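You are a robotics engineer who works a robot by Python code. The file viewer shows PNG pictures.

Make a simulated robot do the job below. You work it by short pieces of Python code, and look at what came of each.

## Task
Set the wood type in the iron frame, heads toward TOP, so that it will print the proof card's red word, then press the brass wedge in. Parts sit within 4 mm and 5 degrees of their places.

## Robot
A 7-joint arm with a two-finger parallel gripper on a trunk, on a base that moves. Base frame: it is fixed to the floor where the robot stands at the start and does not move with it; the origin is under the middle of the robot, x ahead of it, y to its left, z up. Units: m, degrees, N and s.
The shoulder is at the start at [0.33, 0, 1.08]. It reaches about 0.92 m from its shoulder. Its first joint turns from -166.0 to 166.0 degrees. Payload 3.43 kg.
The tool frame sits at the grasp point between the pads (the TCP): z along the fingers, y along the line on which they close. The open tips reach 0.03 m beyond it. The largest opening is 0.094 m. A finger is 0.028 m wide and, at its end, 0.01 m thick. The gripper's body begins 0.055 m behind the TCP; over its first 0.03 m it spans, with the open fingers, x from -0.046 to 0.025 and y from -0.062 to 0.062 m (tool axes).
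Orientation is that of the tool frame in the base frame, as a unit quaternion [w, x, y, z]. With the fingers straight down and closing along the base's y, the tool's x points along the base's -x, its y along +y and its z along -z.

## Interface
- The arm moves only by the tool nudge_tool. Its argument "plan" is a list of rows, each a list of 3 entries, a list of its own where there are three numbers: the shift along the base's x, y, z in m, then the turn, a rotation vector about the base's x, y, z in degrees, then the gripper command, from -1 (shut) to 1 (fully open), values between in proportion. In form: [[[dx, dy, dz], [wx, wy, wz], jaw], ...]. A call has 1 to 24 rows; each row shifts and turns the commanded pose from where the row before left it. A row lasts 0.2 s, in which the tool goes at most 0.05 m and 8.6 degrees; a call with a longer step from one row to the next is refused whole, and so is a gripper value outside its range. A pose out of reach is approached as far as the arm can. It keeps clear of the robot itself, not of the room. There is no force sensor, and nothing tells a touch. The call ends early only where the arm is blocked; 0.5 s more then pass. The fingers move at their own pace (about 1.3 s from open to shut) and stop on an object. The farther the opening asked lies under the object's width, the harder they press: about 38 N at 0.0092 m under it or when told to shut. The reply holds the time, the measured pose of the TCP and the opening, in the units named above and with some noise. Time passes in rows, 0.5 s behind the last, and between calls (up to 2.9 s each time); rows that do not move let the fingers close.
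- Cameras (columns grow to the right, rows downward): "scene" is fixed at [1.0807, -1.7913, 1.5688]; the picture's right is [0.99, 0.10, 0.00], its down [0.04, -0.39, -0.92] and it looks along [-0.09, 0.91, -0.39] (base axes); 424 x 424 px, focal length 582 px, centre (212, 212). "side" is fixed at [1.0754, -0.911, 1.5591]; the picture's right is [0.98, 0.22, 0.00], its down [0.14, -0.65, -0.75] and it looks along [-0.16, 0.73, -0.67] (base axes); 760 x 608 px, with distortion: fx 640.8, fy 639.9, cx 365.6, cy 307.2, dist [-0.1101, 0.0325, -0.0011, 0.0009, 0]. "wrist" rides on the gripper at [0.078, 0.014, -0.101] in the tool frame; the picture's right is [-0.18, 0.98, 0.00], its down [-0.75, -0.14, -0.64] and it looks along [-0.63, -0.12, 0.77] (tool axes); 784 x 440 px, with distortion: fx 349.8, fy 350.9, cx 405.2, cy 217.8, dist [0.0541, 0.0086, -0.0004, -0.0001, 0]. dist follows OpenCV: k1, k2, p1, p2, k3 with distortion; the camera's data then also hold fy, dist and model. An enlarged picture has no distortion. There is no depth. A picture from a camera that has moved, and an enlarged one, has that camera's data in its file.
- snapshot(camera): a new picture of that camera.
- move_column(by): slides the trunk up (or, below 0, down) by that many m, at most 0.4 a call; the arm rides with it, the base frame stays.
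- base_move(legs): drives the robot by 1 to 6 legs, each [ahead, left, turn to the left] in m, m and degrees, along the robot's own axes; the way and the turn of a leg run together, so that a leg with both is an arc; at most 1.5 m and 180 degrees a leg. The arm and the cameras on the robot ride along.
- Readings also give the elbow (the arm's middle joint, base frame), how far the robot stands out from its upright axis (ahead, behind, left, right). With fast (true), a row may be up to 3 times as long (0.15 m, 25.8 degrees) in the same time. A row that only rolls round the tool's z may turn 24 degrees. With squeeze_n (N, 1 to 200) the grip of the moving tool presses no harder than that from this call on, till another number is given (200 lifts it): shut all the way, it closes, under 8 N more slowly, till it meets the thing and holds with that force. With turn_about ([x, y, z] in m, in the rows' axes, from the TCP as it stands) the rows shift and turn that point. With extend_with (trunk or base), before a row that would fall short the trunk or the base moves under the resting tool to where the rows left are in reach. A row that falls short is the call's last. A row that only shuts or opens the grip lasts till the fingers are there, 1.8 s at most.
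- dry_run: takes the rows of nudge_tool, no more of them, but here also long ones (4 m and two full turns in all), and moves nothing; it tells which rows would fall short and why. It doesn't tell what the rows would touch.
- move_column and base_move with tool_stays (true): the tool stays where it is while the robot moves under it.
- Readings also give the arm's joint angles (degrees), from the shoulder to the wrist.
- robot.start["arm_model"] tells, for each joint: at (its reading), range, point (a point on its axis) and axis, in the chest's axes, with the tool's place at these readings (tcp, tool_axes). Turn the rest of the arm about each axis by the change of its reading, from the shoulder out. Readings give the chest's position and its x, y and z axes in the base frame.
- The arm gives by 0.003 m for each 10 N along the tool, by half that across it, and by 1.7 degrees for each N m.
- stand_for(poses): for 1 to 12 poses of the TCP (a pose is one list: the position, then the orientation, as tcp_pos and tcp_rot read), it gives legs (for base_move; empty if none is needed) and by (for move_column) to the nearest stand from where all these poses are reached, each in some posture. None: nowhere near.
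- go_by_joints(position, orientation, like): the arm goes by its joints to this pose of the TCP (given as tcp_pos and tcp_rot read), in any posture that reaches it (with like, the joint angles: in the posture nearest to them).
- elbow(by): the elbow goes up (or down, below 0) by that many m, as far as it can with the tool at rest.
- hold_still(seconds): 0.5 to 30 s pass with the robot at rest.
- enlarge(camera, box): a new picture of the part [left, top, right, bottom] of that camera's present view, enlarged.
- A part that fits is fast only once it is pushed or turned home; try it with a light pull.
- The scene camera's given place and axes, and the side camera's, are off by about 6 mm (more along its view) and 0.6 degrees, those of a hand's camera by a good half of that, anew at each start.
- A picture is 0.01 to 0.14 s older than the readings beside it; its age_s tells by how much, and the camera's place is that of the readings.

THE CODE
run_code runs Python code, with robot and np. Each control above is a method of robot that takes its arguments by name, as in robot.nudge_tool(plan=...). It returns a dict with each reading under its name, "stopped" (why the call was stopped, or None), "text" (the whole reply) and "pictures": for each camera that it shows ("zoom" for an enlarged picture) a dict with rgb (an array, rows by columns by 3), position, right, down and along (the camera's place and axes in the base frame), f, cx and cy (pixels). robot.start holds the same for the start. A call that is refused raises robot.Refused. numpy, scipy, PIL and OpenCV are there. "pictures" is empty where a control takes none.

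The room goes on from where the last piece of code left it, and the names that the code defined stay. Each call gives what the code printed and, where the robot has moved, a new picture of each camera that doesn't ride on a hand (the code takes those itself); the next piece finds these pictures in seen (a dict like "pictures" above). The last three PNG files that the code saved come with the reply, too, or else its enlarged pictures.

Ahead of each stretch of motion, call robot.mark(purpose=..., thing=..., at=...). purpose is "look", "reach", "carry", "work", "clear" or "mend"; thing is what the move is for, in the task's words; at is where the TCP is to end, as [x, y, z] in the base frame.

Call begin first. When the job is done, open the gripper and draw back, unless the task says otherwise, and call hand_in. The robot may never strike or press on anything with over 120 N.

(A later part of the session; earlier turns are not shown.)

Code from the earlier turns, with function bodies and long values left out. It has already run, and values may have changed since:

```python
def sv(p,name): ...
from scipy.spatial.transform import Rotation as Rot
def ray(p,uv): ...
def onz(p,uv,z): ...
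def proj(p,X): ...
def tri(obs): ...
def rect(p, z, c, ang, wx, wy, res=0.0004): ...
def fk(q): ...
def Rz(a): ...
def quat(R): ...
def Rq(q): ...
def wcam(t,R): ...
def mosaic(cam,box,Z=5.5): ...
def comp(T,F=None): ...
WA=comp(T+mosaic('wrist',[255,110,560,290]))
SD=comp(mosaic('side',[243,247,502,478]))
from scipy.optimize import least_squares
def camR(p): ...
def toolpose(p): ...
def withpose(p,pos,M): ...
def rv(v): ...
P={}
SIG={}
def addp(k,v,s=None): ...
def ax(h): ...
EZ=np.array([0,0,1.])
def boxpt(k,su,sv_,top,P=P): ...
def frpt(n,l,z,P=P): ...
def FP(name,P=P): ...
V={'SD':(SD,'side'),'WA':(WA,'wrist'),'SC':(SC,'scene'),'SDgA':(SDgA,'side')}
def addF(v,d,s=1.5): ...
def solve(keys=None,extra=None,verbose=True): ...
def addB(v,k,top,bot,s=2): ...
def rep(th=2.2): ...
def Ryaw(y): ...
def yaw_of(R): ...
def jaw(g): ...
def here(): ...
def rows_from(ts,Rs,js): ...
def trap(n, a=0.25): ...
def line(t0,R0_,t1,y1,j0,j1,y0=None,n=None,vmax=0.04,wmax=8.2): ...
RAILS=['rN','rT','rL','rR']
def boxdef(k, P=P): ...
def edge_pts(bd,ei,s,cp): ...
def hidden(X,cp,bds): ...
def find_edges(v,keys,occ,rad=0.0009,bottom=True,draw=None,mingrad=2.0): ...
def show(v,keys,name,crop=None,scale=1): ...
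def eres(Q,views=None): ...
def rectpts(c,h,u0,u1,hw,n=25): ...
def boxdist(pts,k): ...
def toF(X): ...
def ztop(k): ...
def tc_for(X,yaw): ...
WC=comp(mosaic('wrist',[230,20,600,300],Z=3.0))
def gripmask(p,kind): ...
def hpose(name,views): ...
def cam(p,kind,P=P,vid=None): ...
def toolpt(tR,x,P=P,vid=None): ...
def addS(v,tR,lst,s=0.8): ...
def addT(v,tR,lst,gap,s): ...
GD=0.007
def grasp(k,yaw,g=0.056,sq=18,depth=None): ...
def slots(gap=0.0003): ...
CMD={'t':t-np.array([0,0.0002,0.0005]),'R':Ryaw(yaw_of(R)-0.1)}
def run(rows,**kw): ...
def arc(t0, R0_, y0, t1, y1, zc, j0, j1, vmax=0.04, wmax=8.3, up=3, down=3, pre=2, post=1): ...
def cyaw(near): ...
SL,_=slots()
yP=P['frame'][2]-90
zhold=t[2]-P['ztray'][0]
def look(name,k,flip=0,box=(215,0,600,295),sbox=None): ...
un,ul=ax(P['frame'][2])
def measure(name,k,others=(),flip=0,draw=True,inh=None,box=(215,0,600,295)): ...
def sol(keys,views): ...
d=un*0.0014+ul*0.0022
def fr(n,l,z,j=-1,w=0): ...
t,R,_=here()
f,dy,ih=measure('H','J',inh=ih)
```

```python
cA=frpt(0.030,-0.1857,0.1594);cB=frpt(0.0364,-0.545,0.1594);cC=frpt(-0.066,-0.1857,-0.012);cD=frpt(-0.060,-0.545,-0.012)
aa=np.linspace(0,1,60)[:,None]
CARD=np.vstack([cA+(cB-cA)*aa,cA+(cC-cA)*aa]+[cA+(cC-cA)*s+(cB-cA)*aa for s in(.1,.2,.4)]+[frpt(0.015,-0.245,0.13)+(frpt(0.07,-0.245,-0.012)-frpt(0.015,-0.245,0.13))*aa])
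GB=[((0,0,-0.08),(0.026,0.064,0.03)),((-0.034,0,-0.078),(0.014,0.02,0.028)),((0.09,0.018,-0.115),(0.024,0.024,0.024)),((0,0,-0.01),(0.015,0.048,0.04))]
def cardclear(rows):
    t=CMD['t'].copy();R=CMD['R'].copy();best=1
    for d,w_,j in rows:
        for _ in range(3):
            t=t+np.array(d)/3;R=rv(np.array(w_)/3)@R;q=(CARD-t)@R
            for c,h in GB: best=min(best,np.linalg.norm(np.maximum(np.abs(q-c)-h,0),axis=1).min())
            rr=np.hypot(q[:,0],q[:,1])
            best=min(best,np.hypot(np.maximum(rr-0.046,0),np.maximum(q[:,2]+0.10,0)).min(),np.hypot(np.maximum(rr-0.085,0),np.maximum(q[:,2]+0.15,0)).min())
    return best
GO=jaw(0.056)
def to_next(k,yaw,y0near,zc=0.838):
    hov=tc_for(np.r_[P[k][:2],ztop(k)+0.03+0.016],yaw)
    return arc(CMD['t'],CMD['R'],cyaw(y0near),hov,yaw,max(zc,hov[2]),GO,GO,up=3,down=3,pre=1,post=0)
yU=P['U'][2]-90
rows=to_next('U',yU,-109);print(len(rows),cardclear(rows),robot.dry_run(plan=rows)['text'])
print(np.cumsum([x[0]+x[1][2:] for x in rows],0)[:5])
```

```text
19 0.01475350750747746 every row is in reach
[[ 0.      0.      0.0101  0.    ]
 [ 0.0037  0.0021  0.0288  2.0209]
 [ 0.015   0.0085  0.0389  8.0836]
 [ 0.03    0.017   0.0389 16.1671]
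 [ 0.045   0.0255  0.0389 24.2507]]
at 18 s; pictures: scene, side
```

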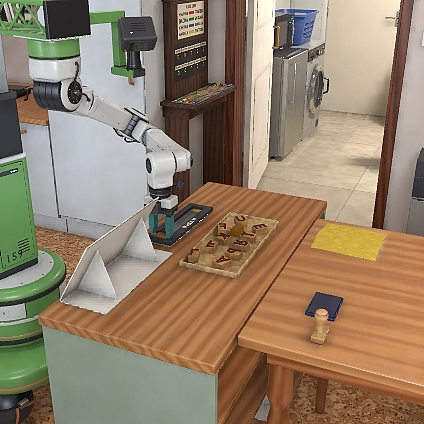

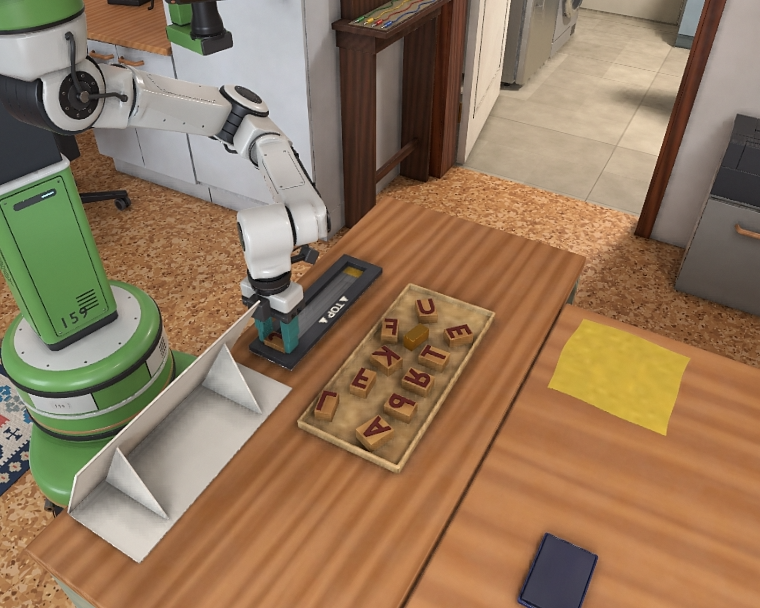

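```python
def release(thing):
    t=CMD['t'];robot.mark(purpose='clear',thing=thing,at=t.round(4).tolist())
    return run([[[0,0,0],[0,0,0],GO]])
def gpos(k,depth=None): return np.r_[P[k][:2],ztop(k)+0.03-(depth or GD)]
r=release('wood type J')
robot.mark(purpose='reach',thing='wood type U',at=gpos('U').round(4).tolist())
r=run(rows)
PLACED={}
def seat(name,new,guess,draw=True):
    # fit the set pieces in a side view of the frame
    p=comp(mosaic('side',[243,247,392,378]));V[name]=(p,'side')
    for k,l in zip(new,guess):
        H=P['wdim'][1] if k=='W' else P['pdim'][1]
        addp(k+'@set',np.r_[frpt(0,l,-0.012+H/2),P['frame'][2],0,0],[.002,.003,.0015,2,.2,.2]);PLACED[k]=k+'@set'
    ks=list(PLACED.values())
    for rad in (0.0015,0.0009,0.0007):
        find_edges(name,ks+RAILS,ks+RAILS,rad=rad,mingrad=1.5,bottom=False);sol(ks,[name])
    e=-P['fdim'][1]
    for k,key in PLACED.items():
        f=toF(P[key][:3]);print(k,(f*1000).round(2),'yaw %.2f'%(P[key][3]-P['frame'][2]),'gap %.2f'%((f[1]-P[k][3]/2-e)*1000),P[key][4:].round(2));e=f[1]+P[k][3]/2
    if draw: show(name,ks,'o3.png',scale=1.5)
    return e
seat('S1',['J'],[-0.123])
t,R,p=here();pw=comp(mosaic('wrist',[230,20,600,300],Z=2.5));V['WI']=(pw,'wrist');show('WI',['U','W','E','F1','K','T'],'o1.png')
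```

```text
t 18.7 pos [ 0.762  -0.1689  0.8001] yaw -109.16 zaxis [-0.0005  0.001 ] meas-cmd [ 0.81 -0.14  0.98 -0.02  0.04  0.02] gap 0.0561 None [-104.8, 64.4, 112.5, 122.6, -56.4, -86.8, 52.0]
t 22.9 pos [ 1.002  -0.0327  0.8246] yaw 20.03 zaxis [ 0.0018 -0.0033] meas-cmd [ 0.86  0.09  1.88 -0.19 -0.1  -0.12] gap 0.0561 None [-88.6, 57.0, 72.5, 73.1, -53.5, -94.6, -31.0]
J [   0.22 -123.29   -1.6 ] yaw -0.73 gap 0.14 [0.05 0.15]
at 23 s; pictures: scene, side, o3.png, o1.png
```

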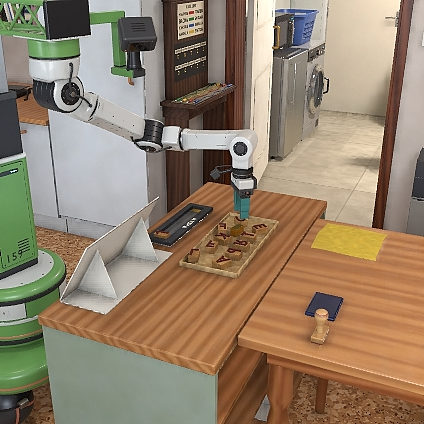

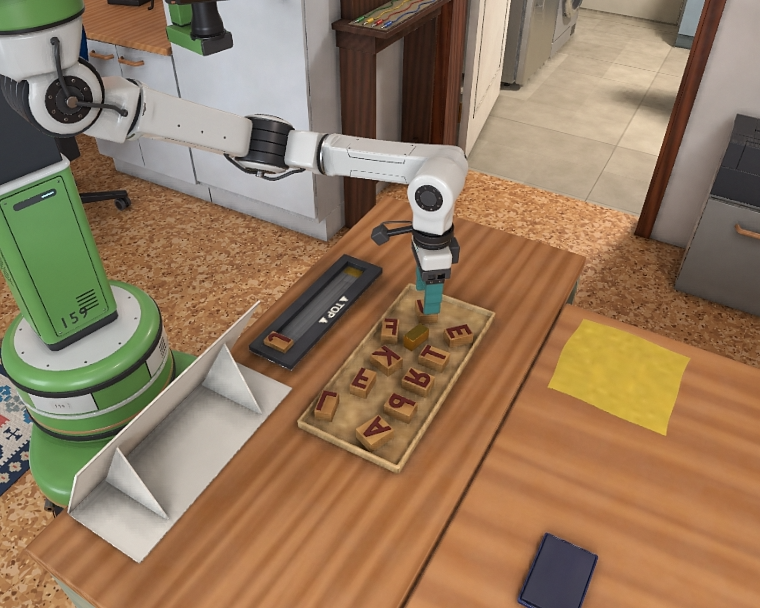

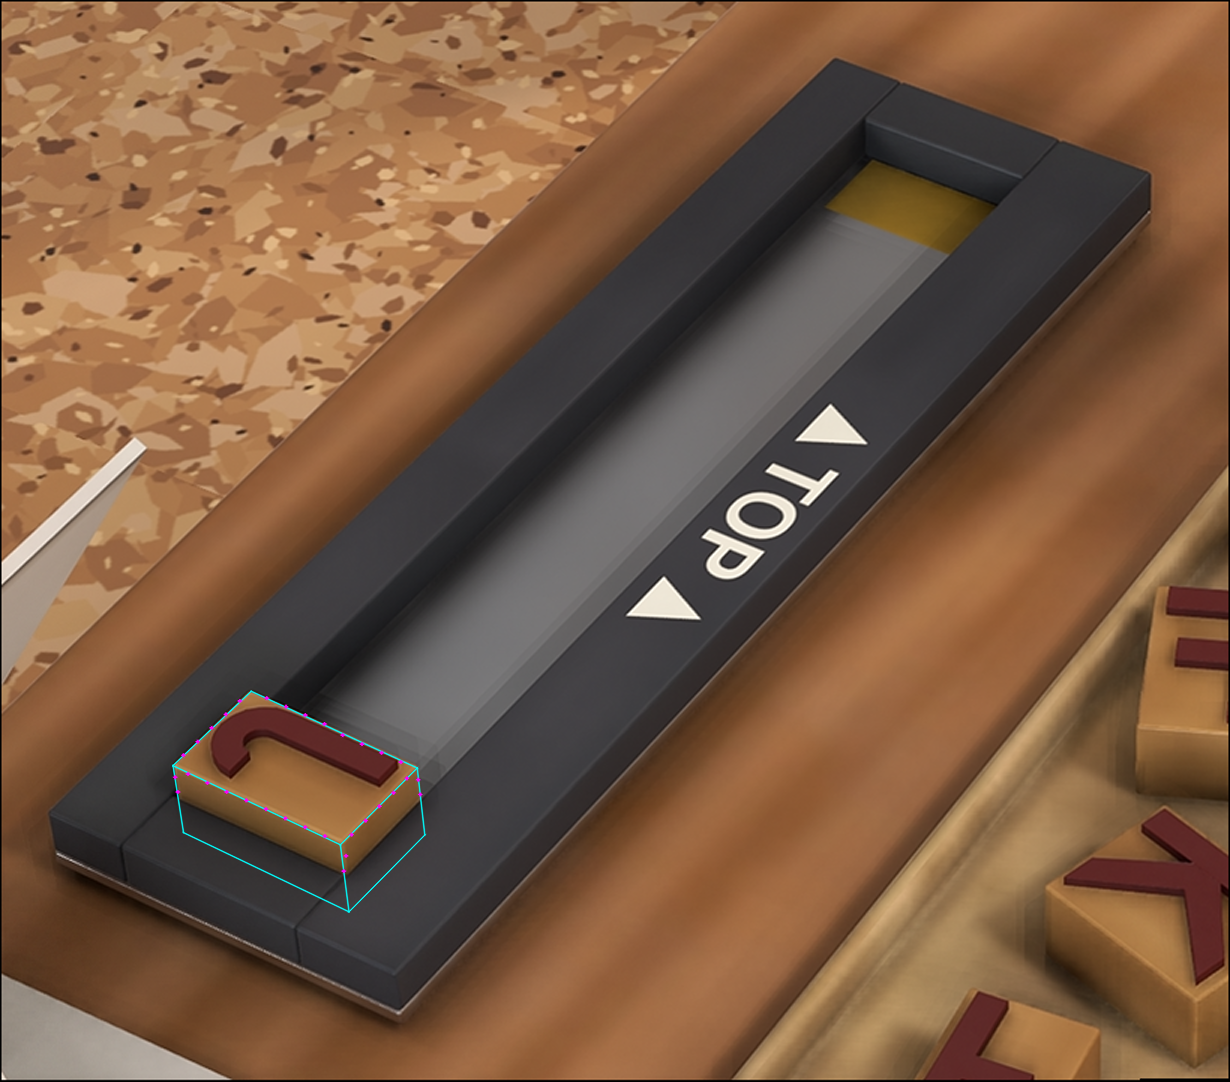

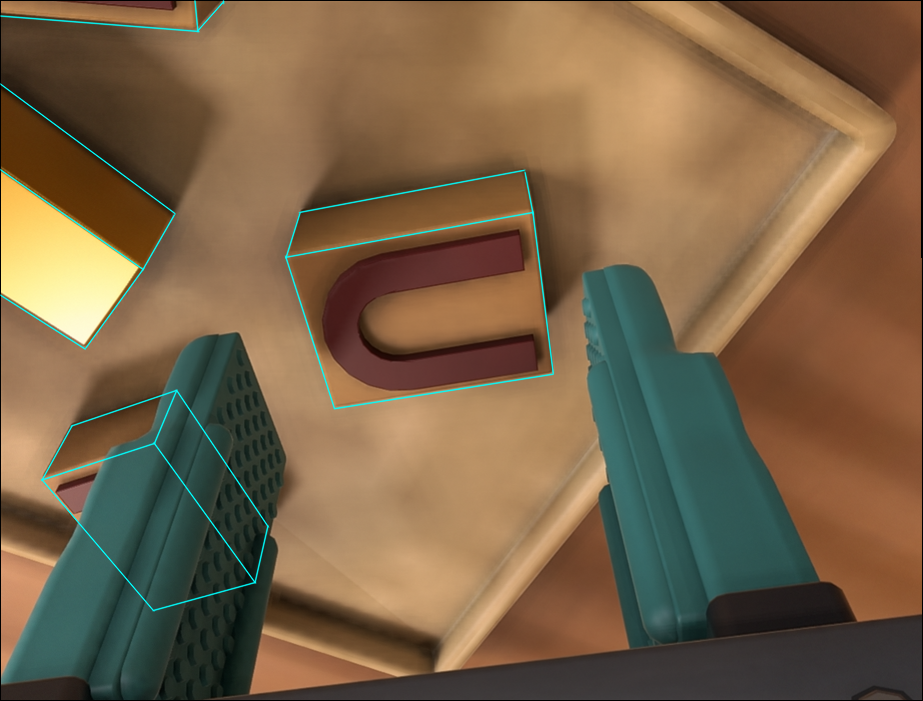

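```python
CMD['t']=CMD['t']+[0.0007,0,0.0014]
def grasp(k,yaw,sq=18,depth=None):
    global zhold
    tgt=tc_for(gpos(k,depth),yaw)
    rows=line(CMD['t'],CMD['R'],tgt,yaw,GO,GO,y0=cyaw(yaw),n=3)+[[[0,0,0],[0,0,0],GO],[[0,0,0],[0,0,0],-1]]
    r=run(rows,squeeze_n=sq);zhold=tgt[2]-P['ztray'][0]
    return r
def carry_rows(k,y0,y1,lgoal,dl=0.006,hz=0.005,zc=0.842):
    hov=tc_for(frpt(0,lgoal+dl,hz+zhold),y1)
    return arc(CMD['t'],CMD['R'],cyaw(y0),hov,y1,zc,-1,-1,up=3,down=4,pre=2,post=2)+[[[0,0,0],[0,0,0],-1]]
r=grasp('U',yU)
assert 0.042<r['finger_gap']<0.046
rows=carry_rows('U',yU,yP,SL['U']);print(len(rows),cardclear(rows));dr=robot.dry_run(plan=rows)['text'];print(dr)
assert dr.startswith('every')
robot.mark(purpose='carry',thing='wood type U',at=frpt(0,SL['U'],-0.012+zhold).round(4).tolist())
r=run(rows)
f,dy,ih=measure('U1','U',others=list(PLACED.values()))
```

```text
t 25.8 pos [ 1.0031 -0.0338  0.7997] yaw 20.06 zaxis [ 0.001  -0.0027] meas-cmd [ 1.97 -1.01  0.02 -0.15 -0.06 -0.1 ] gap 0.0439 None [-88.3, 55.1, 73.0, 70.9, -51.9, -92.3, -29.6]
23 0.04341010274212092
every row is in reach
t 30.5 pos [ 0.7732 -0.1358  0.8157] yaw -108.97 zaxis [-0.0044  0.0024] meas-cmd [-0.06 -1.42 -0.51  0.14  0.25  0.23] gap 0.0439 None [-109.2, 65.6, 109.2, 121.6, -59.5, -88.0, 58.7]
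U@U1 n,l,z mm [  1.07 -85.95  15.67] yaw 0.57 tilt [-0.07  0.14] in tool [ 0.94  0.09 32.73] pose corr [0.91 0.56 0.36] rms [0.69, 0.72]
at 31 s; pictures: scene, side, o1.png, o2.png
```

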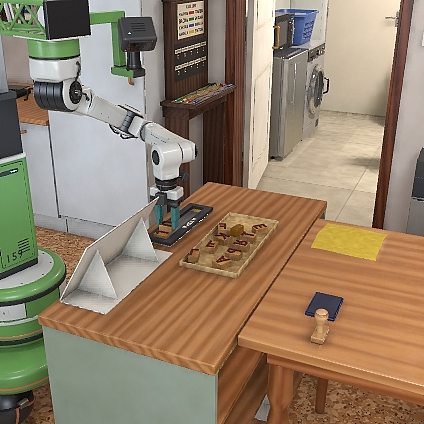

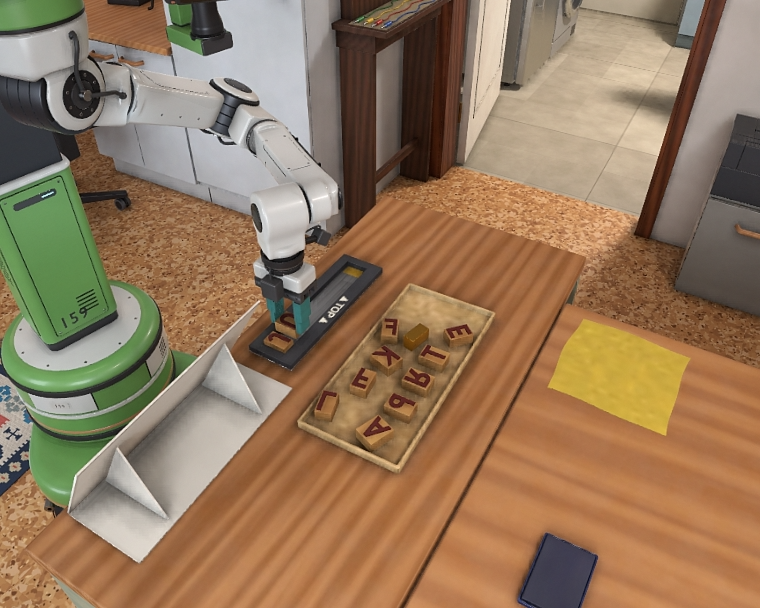

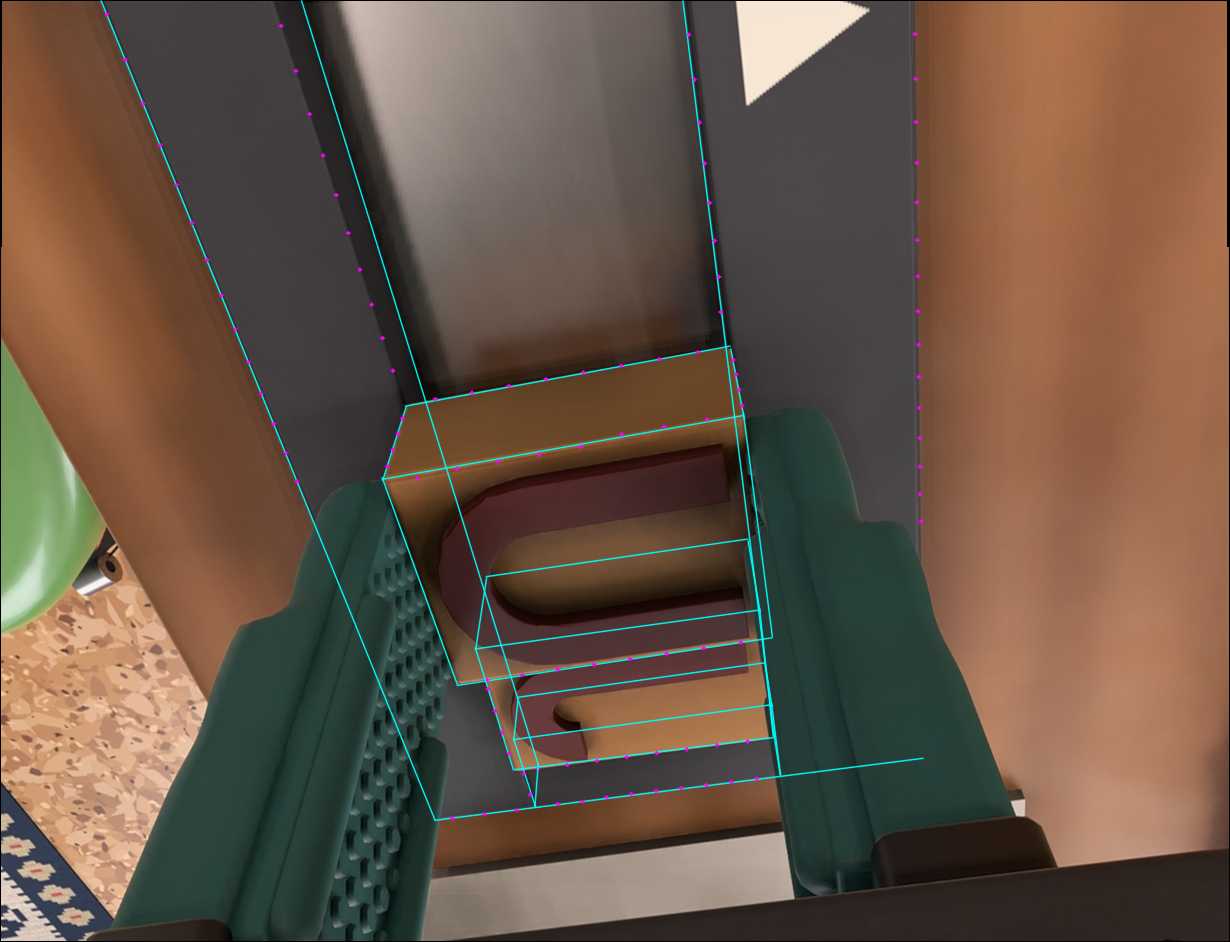

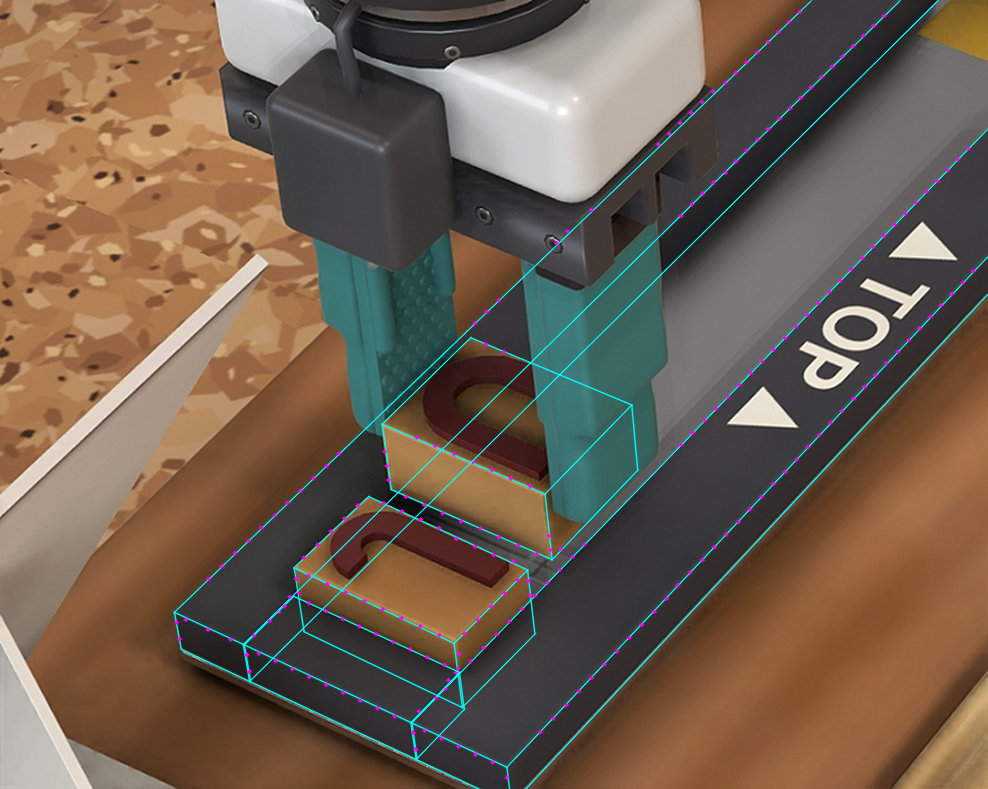

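```python
r=run([fr(-0.5,-0.7,-2,w=-0.25),fr(-0.3,-0.7,-2,w=-0.2)])
f,dy,ih=measure('U2','U',others=list(PLACED.values()),inh=ih,draw=False)
```

```text
t 31.2 pos [ 0.7722 -0.1371  0.8122] yaw -109.55 zaxis [-0.0045  0.0013] meas-cmd [ 0.15 -1.68 -0.03  0.07  0.26  0.1 ] gap 0.0439 None [-109.4, 65.4, 109.9, 121.5, -58.9, -87.5, 59.1]
U@U2 n,l,z mm [ -0.09 -86.58  11.46] yaw -0.1 tilt [-0.    0.18] in tool [ 1.14  0.29 32.46] pose corr [ 0.33  1.59 -0.61] rms [0.79, 0.88]
at 31 s; pictures: scene, side, 196_zoom.png, 197_zoom.png, 198_zoom.png
```

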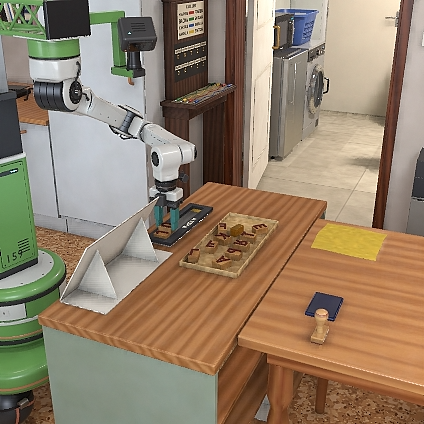

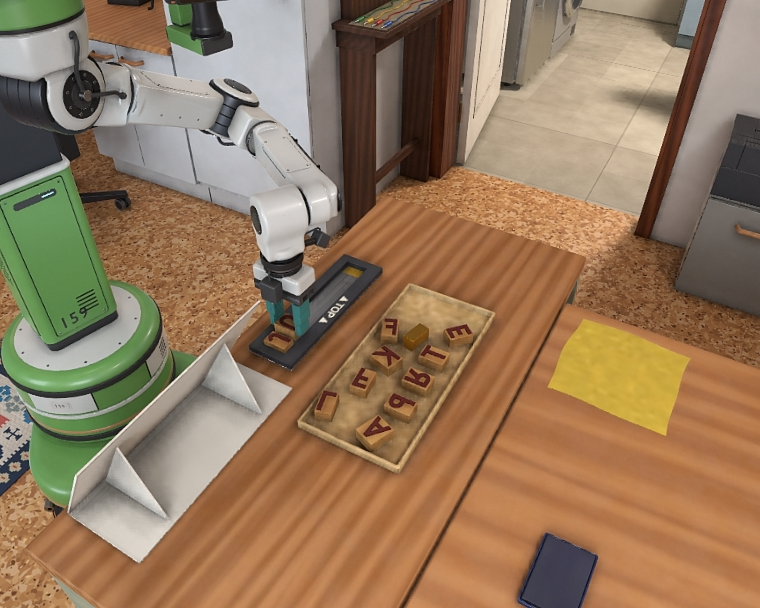

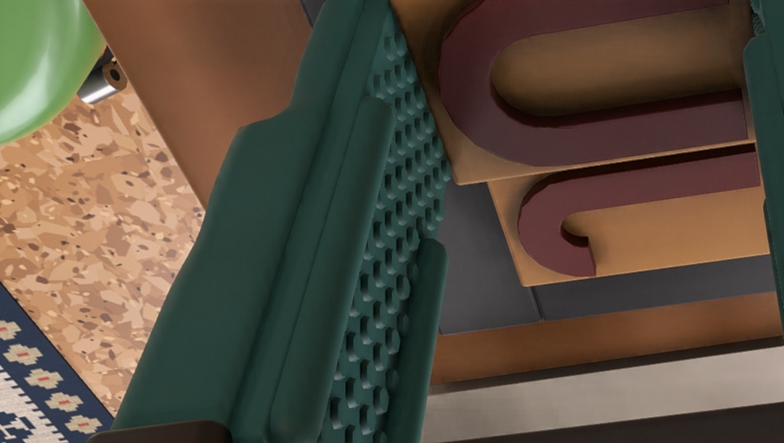

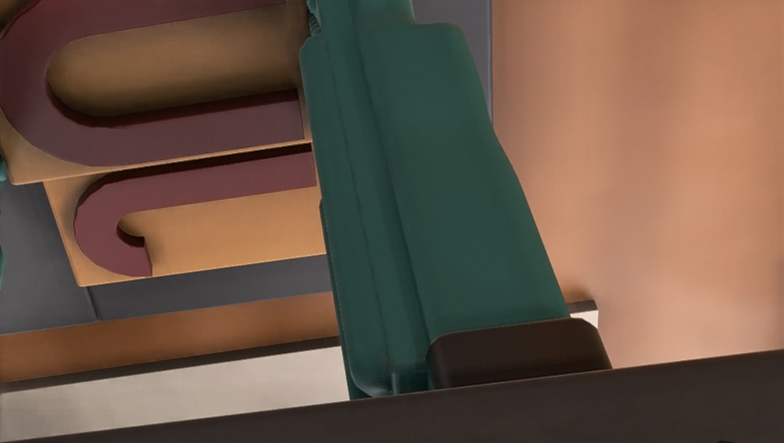

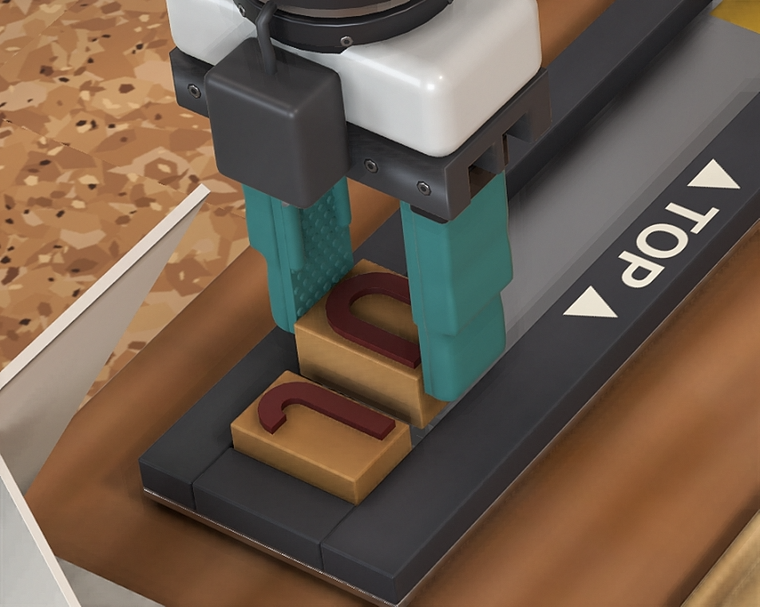

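```python
def insert(f,dy,lgoal,zgoal=-0.0014):
    n=-f[0]*1000;dl=(lgoal-f[1])*1000;dz=(zgoal-f[2])*1000
    return run([fr(n,0,dz*0.22,w=-dy),fr(0,dl*0.15,dz*0.3),fr(0,dl*0.45,dz*0.3),fr(0,dl*0.4,dz*0.18)])
r=insert(f,dy,SL['U'])
f,dy,ih=measure('U3','U',others=list(PLACED.values()),inh=ih)
```

```text
t 32.3 pos [ 0.7715 -0.1408  0.7995] yaw -109.49 zaxis [-0.0033  0.0034] meas-cmd [1.36 0.14 0.14 0.2  0.19 0.06] gap 0.0439 None [-108.9, 64.3, 111.3, 120.6, -57.3, -86.8, 58.6]
U@U3 n,l,z mm [  0.36 -92.39  -0.99] yaw -0.26 tilt [0.01 0.11] in tool [ 1.13  0.21 32.73] pose corr [-0.49 -0.42 -0.09] rms [0.69, 0.73]
at 32 s; pictures: scene, side, o1.png, o2.png
```

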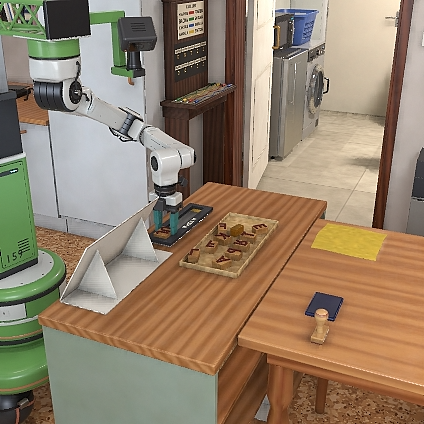

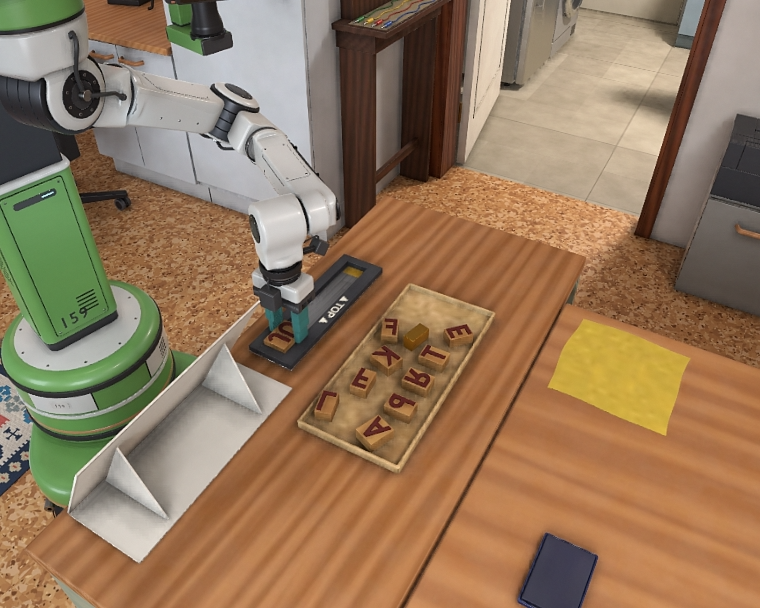

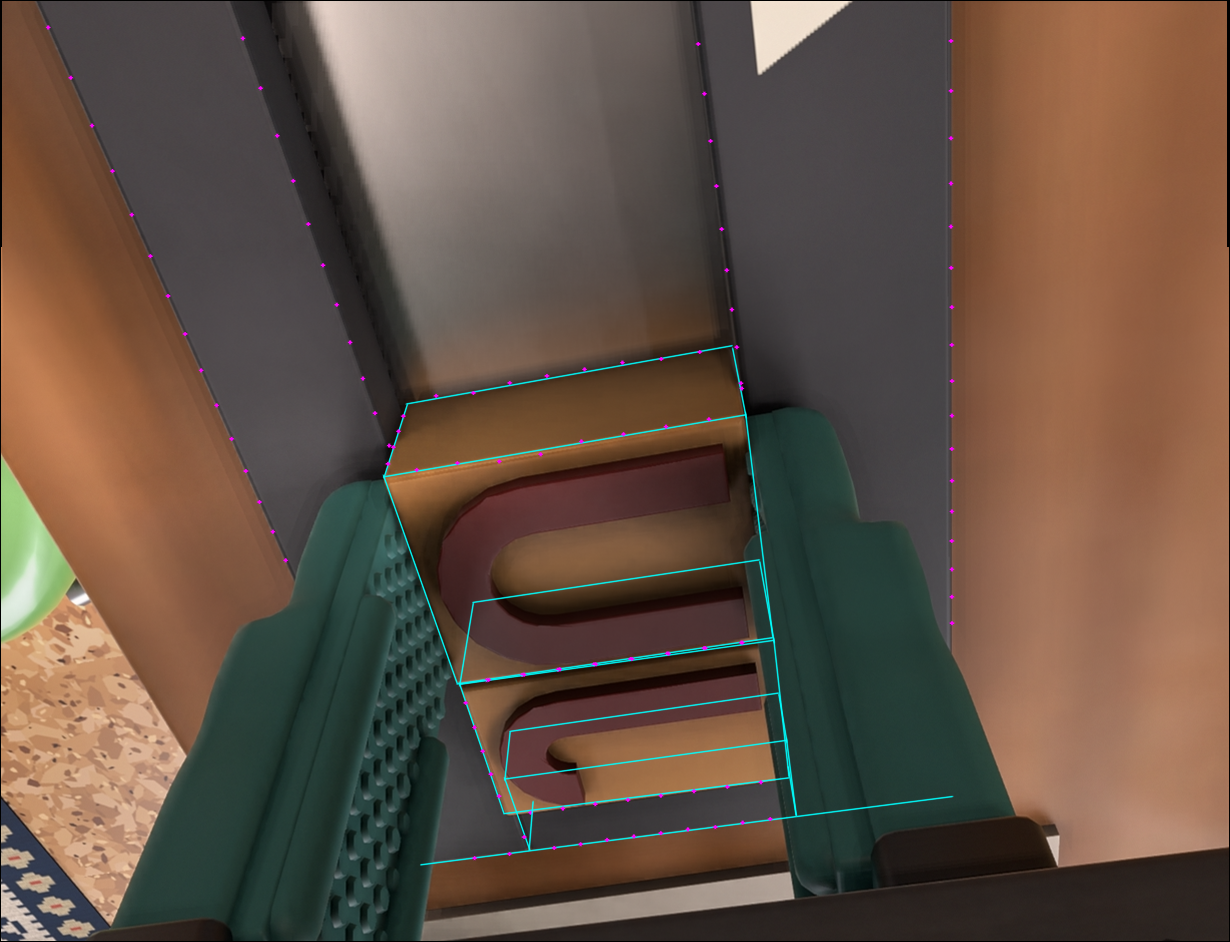

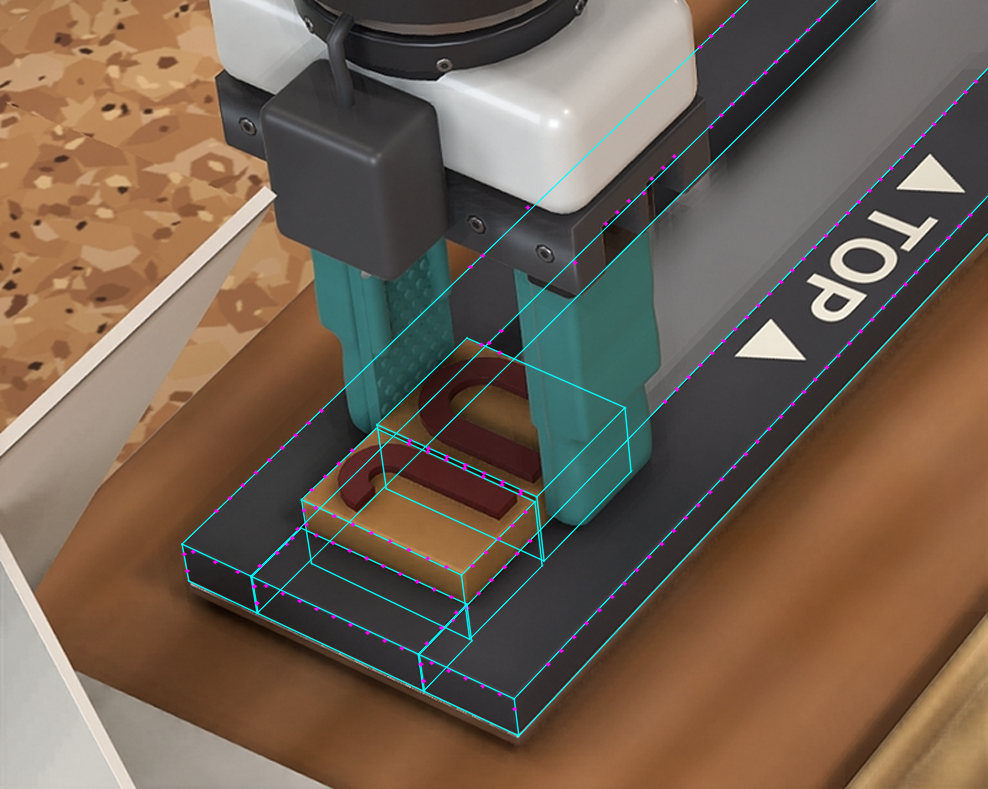

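```python
def go_next(done,k,yaw,ynear,label,lguess=None):
    rows=to_next(k,yaw,ynear);cc=cardclear(rows);dr=robot.dry_run(plan=rows[:24])['text'];print(len(rows),'card',cc,dr)
    assert cc>0.012 and dr.startswith('every') and len(rows)<=24
    release('wood type '+done[0])
    robot.mark(purpose='reach',thing=label,at=gpos(k).round(4).tolist())
    run(rows)
    e=seat('S_'+done,[done],[lguess if lguess is not None else SL[done]])
    pw=comp(mosaic('wrist',[230,20,600,300],Z=2.2));V['WI']=(pw,'wrist');show('WI',[k],'o1.png')
    return e
yL=P['L'][2]-90
go_next('U','L',yL,-109,'wood type L')
```

```text
12 card 0.010961331322615299 every row is in reach
Traceback (most recent call last):
  File "code34", line 12, in <module>
    go_next('U','L',yL,-109,'wood type L')
    ~~~~~~~^^^^^^^^^^^^^^^^^^^^^^^^^^^^^^^
  File "code34", line 4, in go_next
    assert cc>0.012 and dr.startswith('every') and len(rows)<=24
           ^^^^^^^^^^^^^^^^^^^^^^^^^^^^^^^^^^^^^^^^^^^^^^^^^^^^^
AssertionError
at 32 s; pictures: scene, side
```

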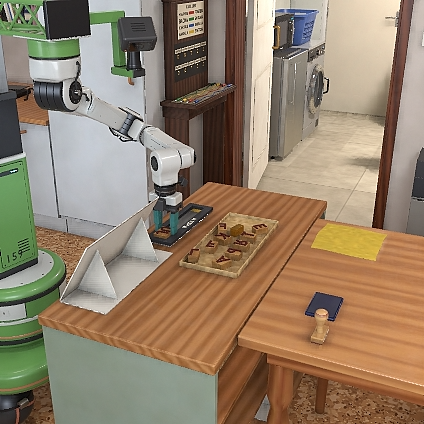

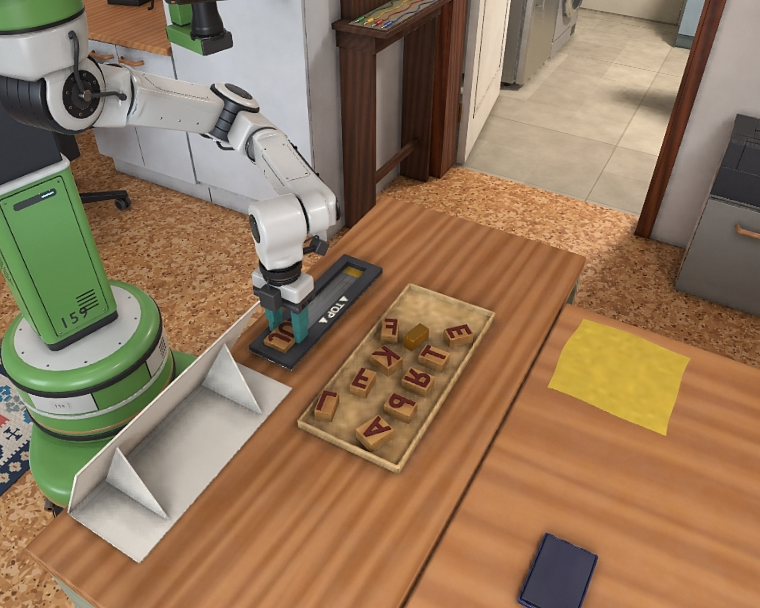

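```python
BOW=np.zeros(3)
def arc(t0,R0_,y0,t1,y1,zc,j0,j1,vmax=0.04,wmax=8.3,up=3,down=3,pre=2,post=1):
    t0=np.array(t0,float);t1=np.array(t1,float);tilt=Rot.from_matrix(R0_@Ryaw(y0).T).as_rotvec(degrees=True)
    m=4
    while True:
        s=trap(m,min(0.35,2.0/m));ds=np.diff(s).max()
        if ds*np.linalg.norm((t1-t0)[:2])<=vmax and ds*abs(y1-y0)<=wmax: break
        m+=1
    s=np.r_[np.zeros(pre),s,np.ones(post)];N=len(s)-1;i=np.arange(N+1)
    sm=lambda x:(lambda u:u*u*(3-2*u))(np.clip(x,0,1))
    z=t0[2]+(zc-t0[2])*sm(i/up)+(t1[2]-zc)*sm((i-(N-down))/down)
    ts=[np.r_[(t0+(t1-t0)*x+BOW*4*x*(1-x))[:2],zz] for x,zz in zip(s,z)]
    return rows_from(ts,[rv(tilt*(1-x))@Ryaw(y0+(y1-y0)*x) for x in s],[j0+(j1-j0)*x for x in s])
BOW=0.016*un+0.022*ul
go_next('U','L',yL,-109,'wood type L')
```

```text
12 card 0.028332450400383256 every row is in reach
t 33.1 pos [ 0.7712 -0.141   0.7983] yaw -109.39 zaxis [-0.0033  0.0008] meas-cmd [ 0.99 -0.1  -1.08  0.05  0.19  0.16] gap 0.0558 None [-109.0, 64.3, 111.4, 120.6, -57.2, -86.6, 58.7]
t 36.0 pos [ 0.8779 -0.2865  0.8211] yaw -182.66 zaxis [0.0001 0.0036] meas-cmd [-1.06  0.48 -1.67  0.21 -0.01 -0.04] gap 0.0561 None [-72.8, 71.1, 103.1, 100.5, -68.6, -81.4, 118.0]
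J [   0.5  -123.4    -1.22] yaw 0.32 gap 0.03 [0.09 0.06]
U [  0.2  -92.42  -1.19] yaw -0.18 gap 0.56 [0.02 0.09]
at 36 s; pictures: scene, side, o3.png, o1.png
```

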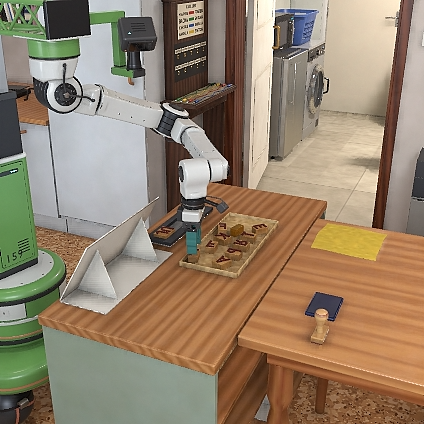

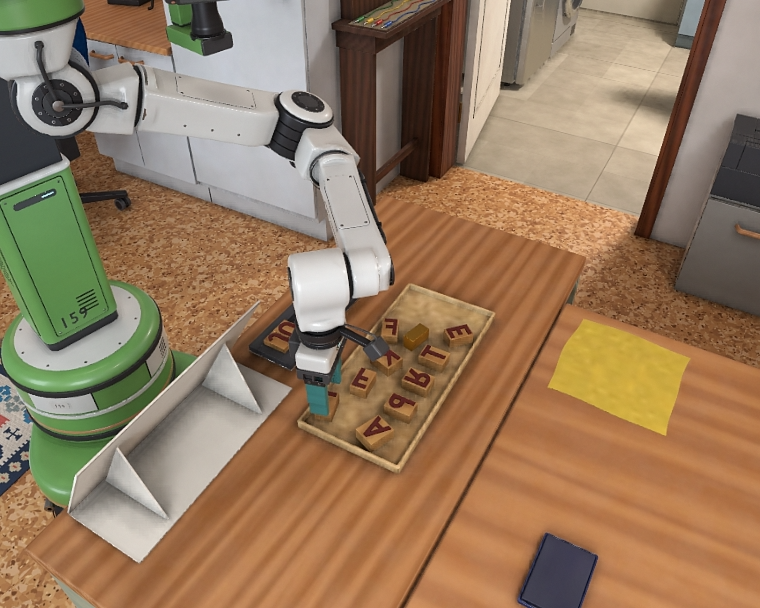

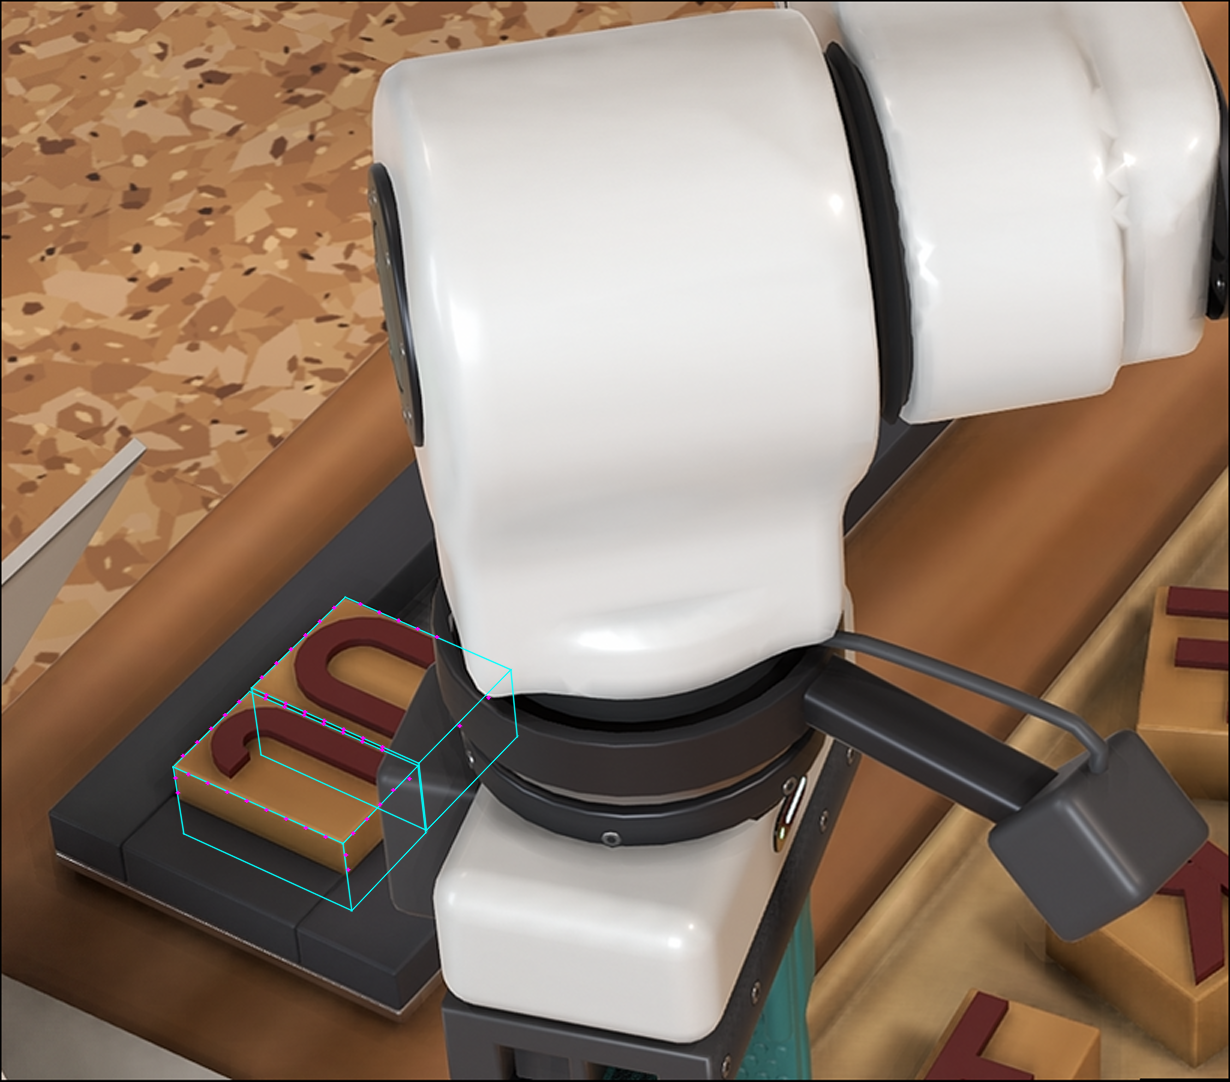

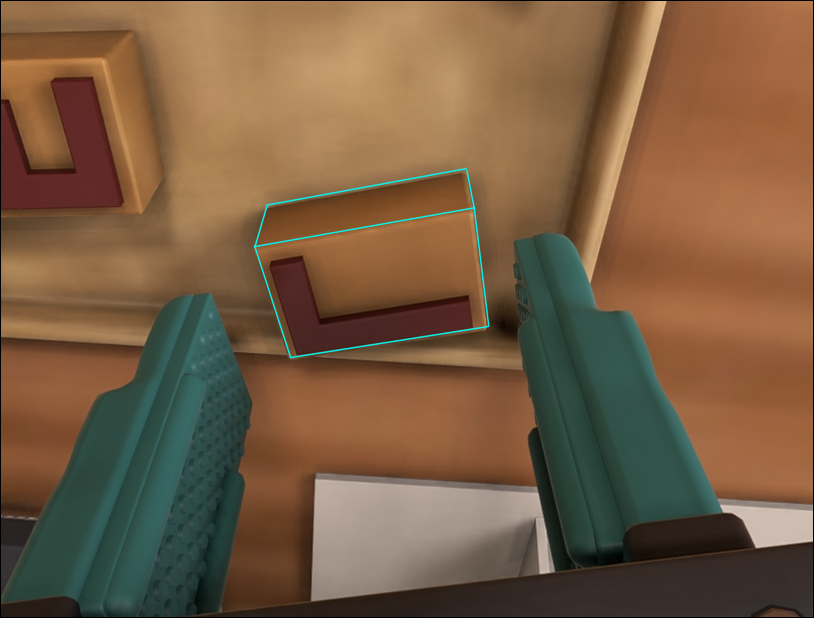

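```python
cS=cam(SD,'side');cWA=cam(WA,'wrist',vid='WA');cWC=cam(WC,'wrist',vid='WC')
for a in ([(cS,(853,1203)),(cWA,(550,1492))],[(cS,(316,945)),(cWA,(274,1178))],[(cS,(1376,359)),(cWC,(553,12))]):
    X,e=tri(a);print(X,toF(X),e)
print(toF(onz(cS,[(329,940),(921,208),(853,1190)],0.766)))
for k in ('L','A','F1','E'):
    pts=np.vstack([rectpts(P[k],P[k][2],s*0.028,s*0.039,0.014) for s in(1,-1)]);q=toF(np.c_[pts,np.zeros(len(pts))]);print(k,q.min(0)[:2],q.max(0)[:2])
```

```text
[ 1.0085 -0.3749  0.7636] [ 0.3013 -0.2361 -0.0041] [6.775433621541916e-05, 6.775433621550402e-05]
[ 0.8459 -0.3226  0.7669] [ 0.1306 -0.2403 -0.0008] [0.0021613548889262675, 0.0021613548889261366]
[ 1.1238 -0.0112  0.7663] [ 0.2906  0.1453 -0.0013] [0.00030757374688042286, 0.0003075737468804514]
[[ 0.1306 -0.2378 -0.0017]
 [ 0.1209  0.1372 -0.0017]
 [ 0.3    -0.2341 -0.0017]]
L [ 0.1256 -0.2371] [ 0.1747 -0.1543]
A [ 0.2157 -0.2446] [ 0.2694 -0.1618]
F1 [ 0.1224 -0.0369] [0.1803 0.0457]
E [0.2246 0.017 ] [0.2968 0.0944]
at 36 s; pictures: none, as the robot has not moved
```

```python
def pick_and_hover(k,yg,yp,label,flip=0,dl=0.006,lgoal=None):
    r=grasp(k,yg);assert 0.042<r['finger_gap']<0.046
    lg=SL[k] if lgoal is None else lgoal
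    rows=carry_rows(k,yg,yp,lg,dl=dl,hz=0.004);cc=cardclear(rows);print(len(rows),'card',cc)
    parts=[rows] if len(rows)<=24 else [rows[:len(rows)//2],rows[len(rows)//2:]]
    dr=robot.dry_run(plan=parts[0])['text'];print(dr);assert dr.startswith('every') and cc>0.015
    robot.mark(purpose='carry',thing=label,at=frpt(0,lg,-0.012+zhold).round(4).tolist())
    for p_ in parts: r=run(p_)
    return measure(k+'_1',k,others=list(PLACED.values()),flip=flip,inh=np.array([0,0,0.033]))
f,dy,ih=pick_and_hover('L',yL,yP,'wood type L')
```

```text
t 38.7 pos [ 0.878  -0.288   0.7992] yaw -182.68 zaxis [-0.0039  0.0032] meas-cmd [-0.96 -0.94 -0.56  0.18  0.22 -0.05] gap 0.0443 None [-72.4, 69.2, 104.4, 98.2, -67.0, -79.8, 118.9]
16 card 0.043768500826831196
every row is in reach
t 42.2 pos [ 0.7823 -0.1075  0.8152] yaw -109.28 zaxis [0.0002 0.0017] meas-cmd [-1.12 -2.61 -0.04  0.1  -0.01 -0.08] gap 0.0442 None [-111.9, 67.3, 109.1, 119.2, -60.8, -85.9, 63.7]
L@L_1 n,l,z mm [  0.33 -57.93  15.16] yaw 0.17 tilt [ 0.06 -0.36] in tool [-0.31  0.02 31.77] pose corr [ 0.55  0.19 -0.58] rms [0.83, 0.76]
at 42 s; pictures: scene, side, o1.png, o2.png
```

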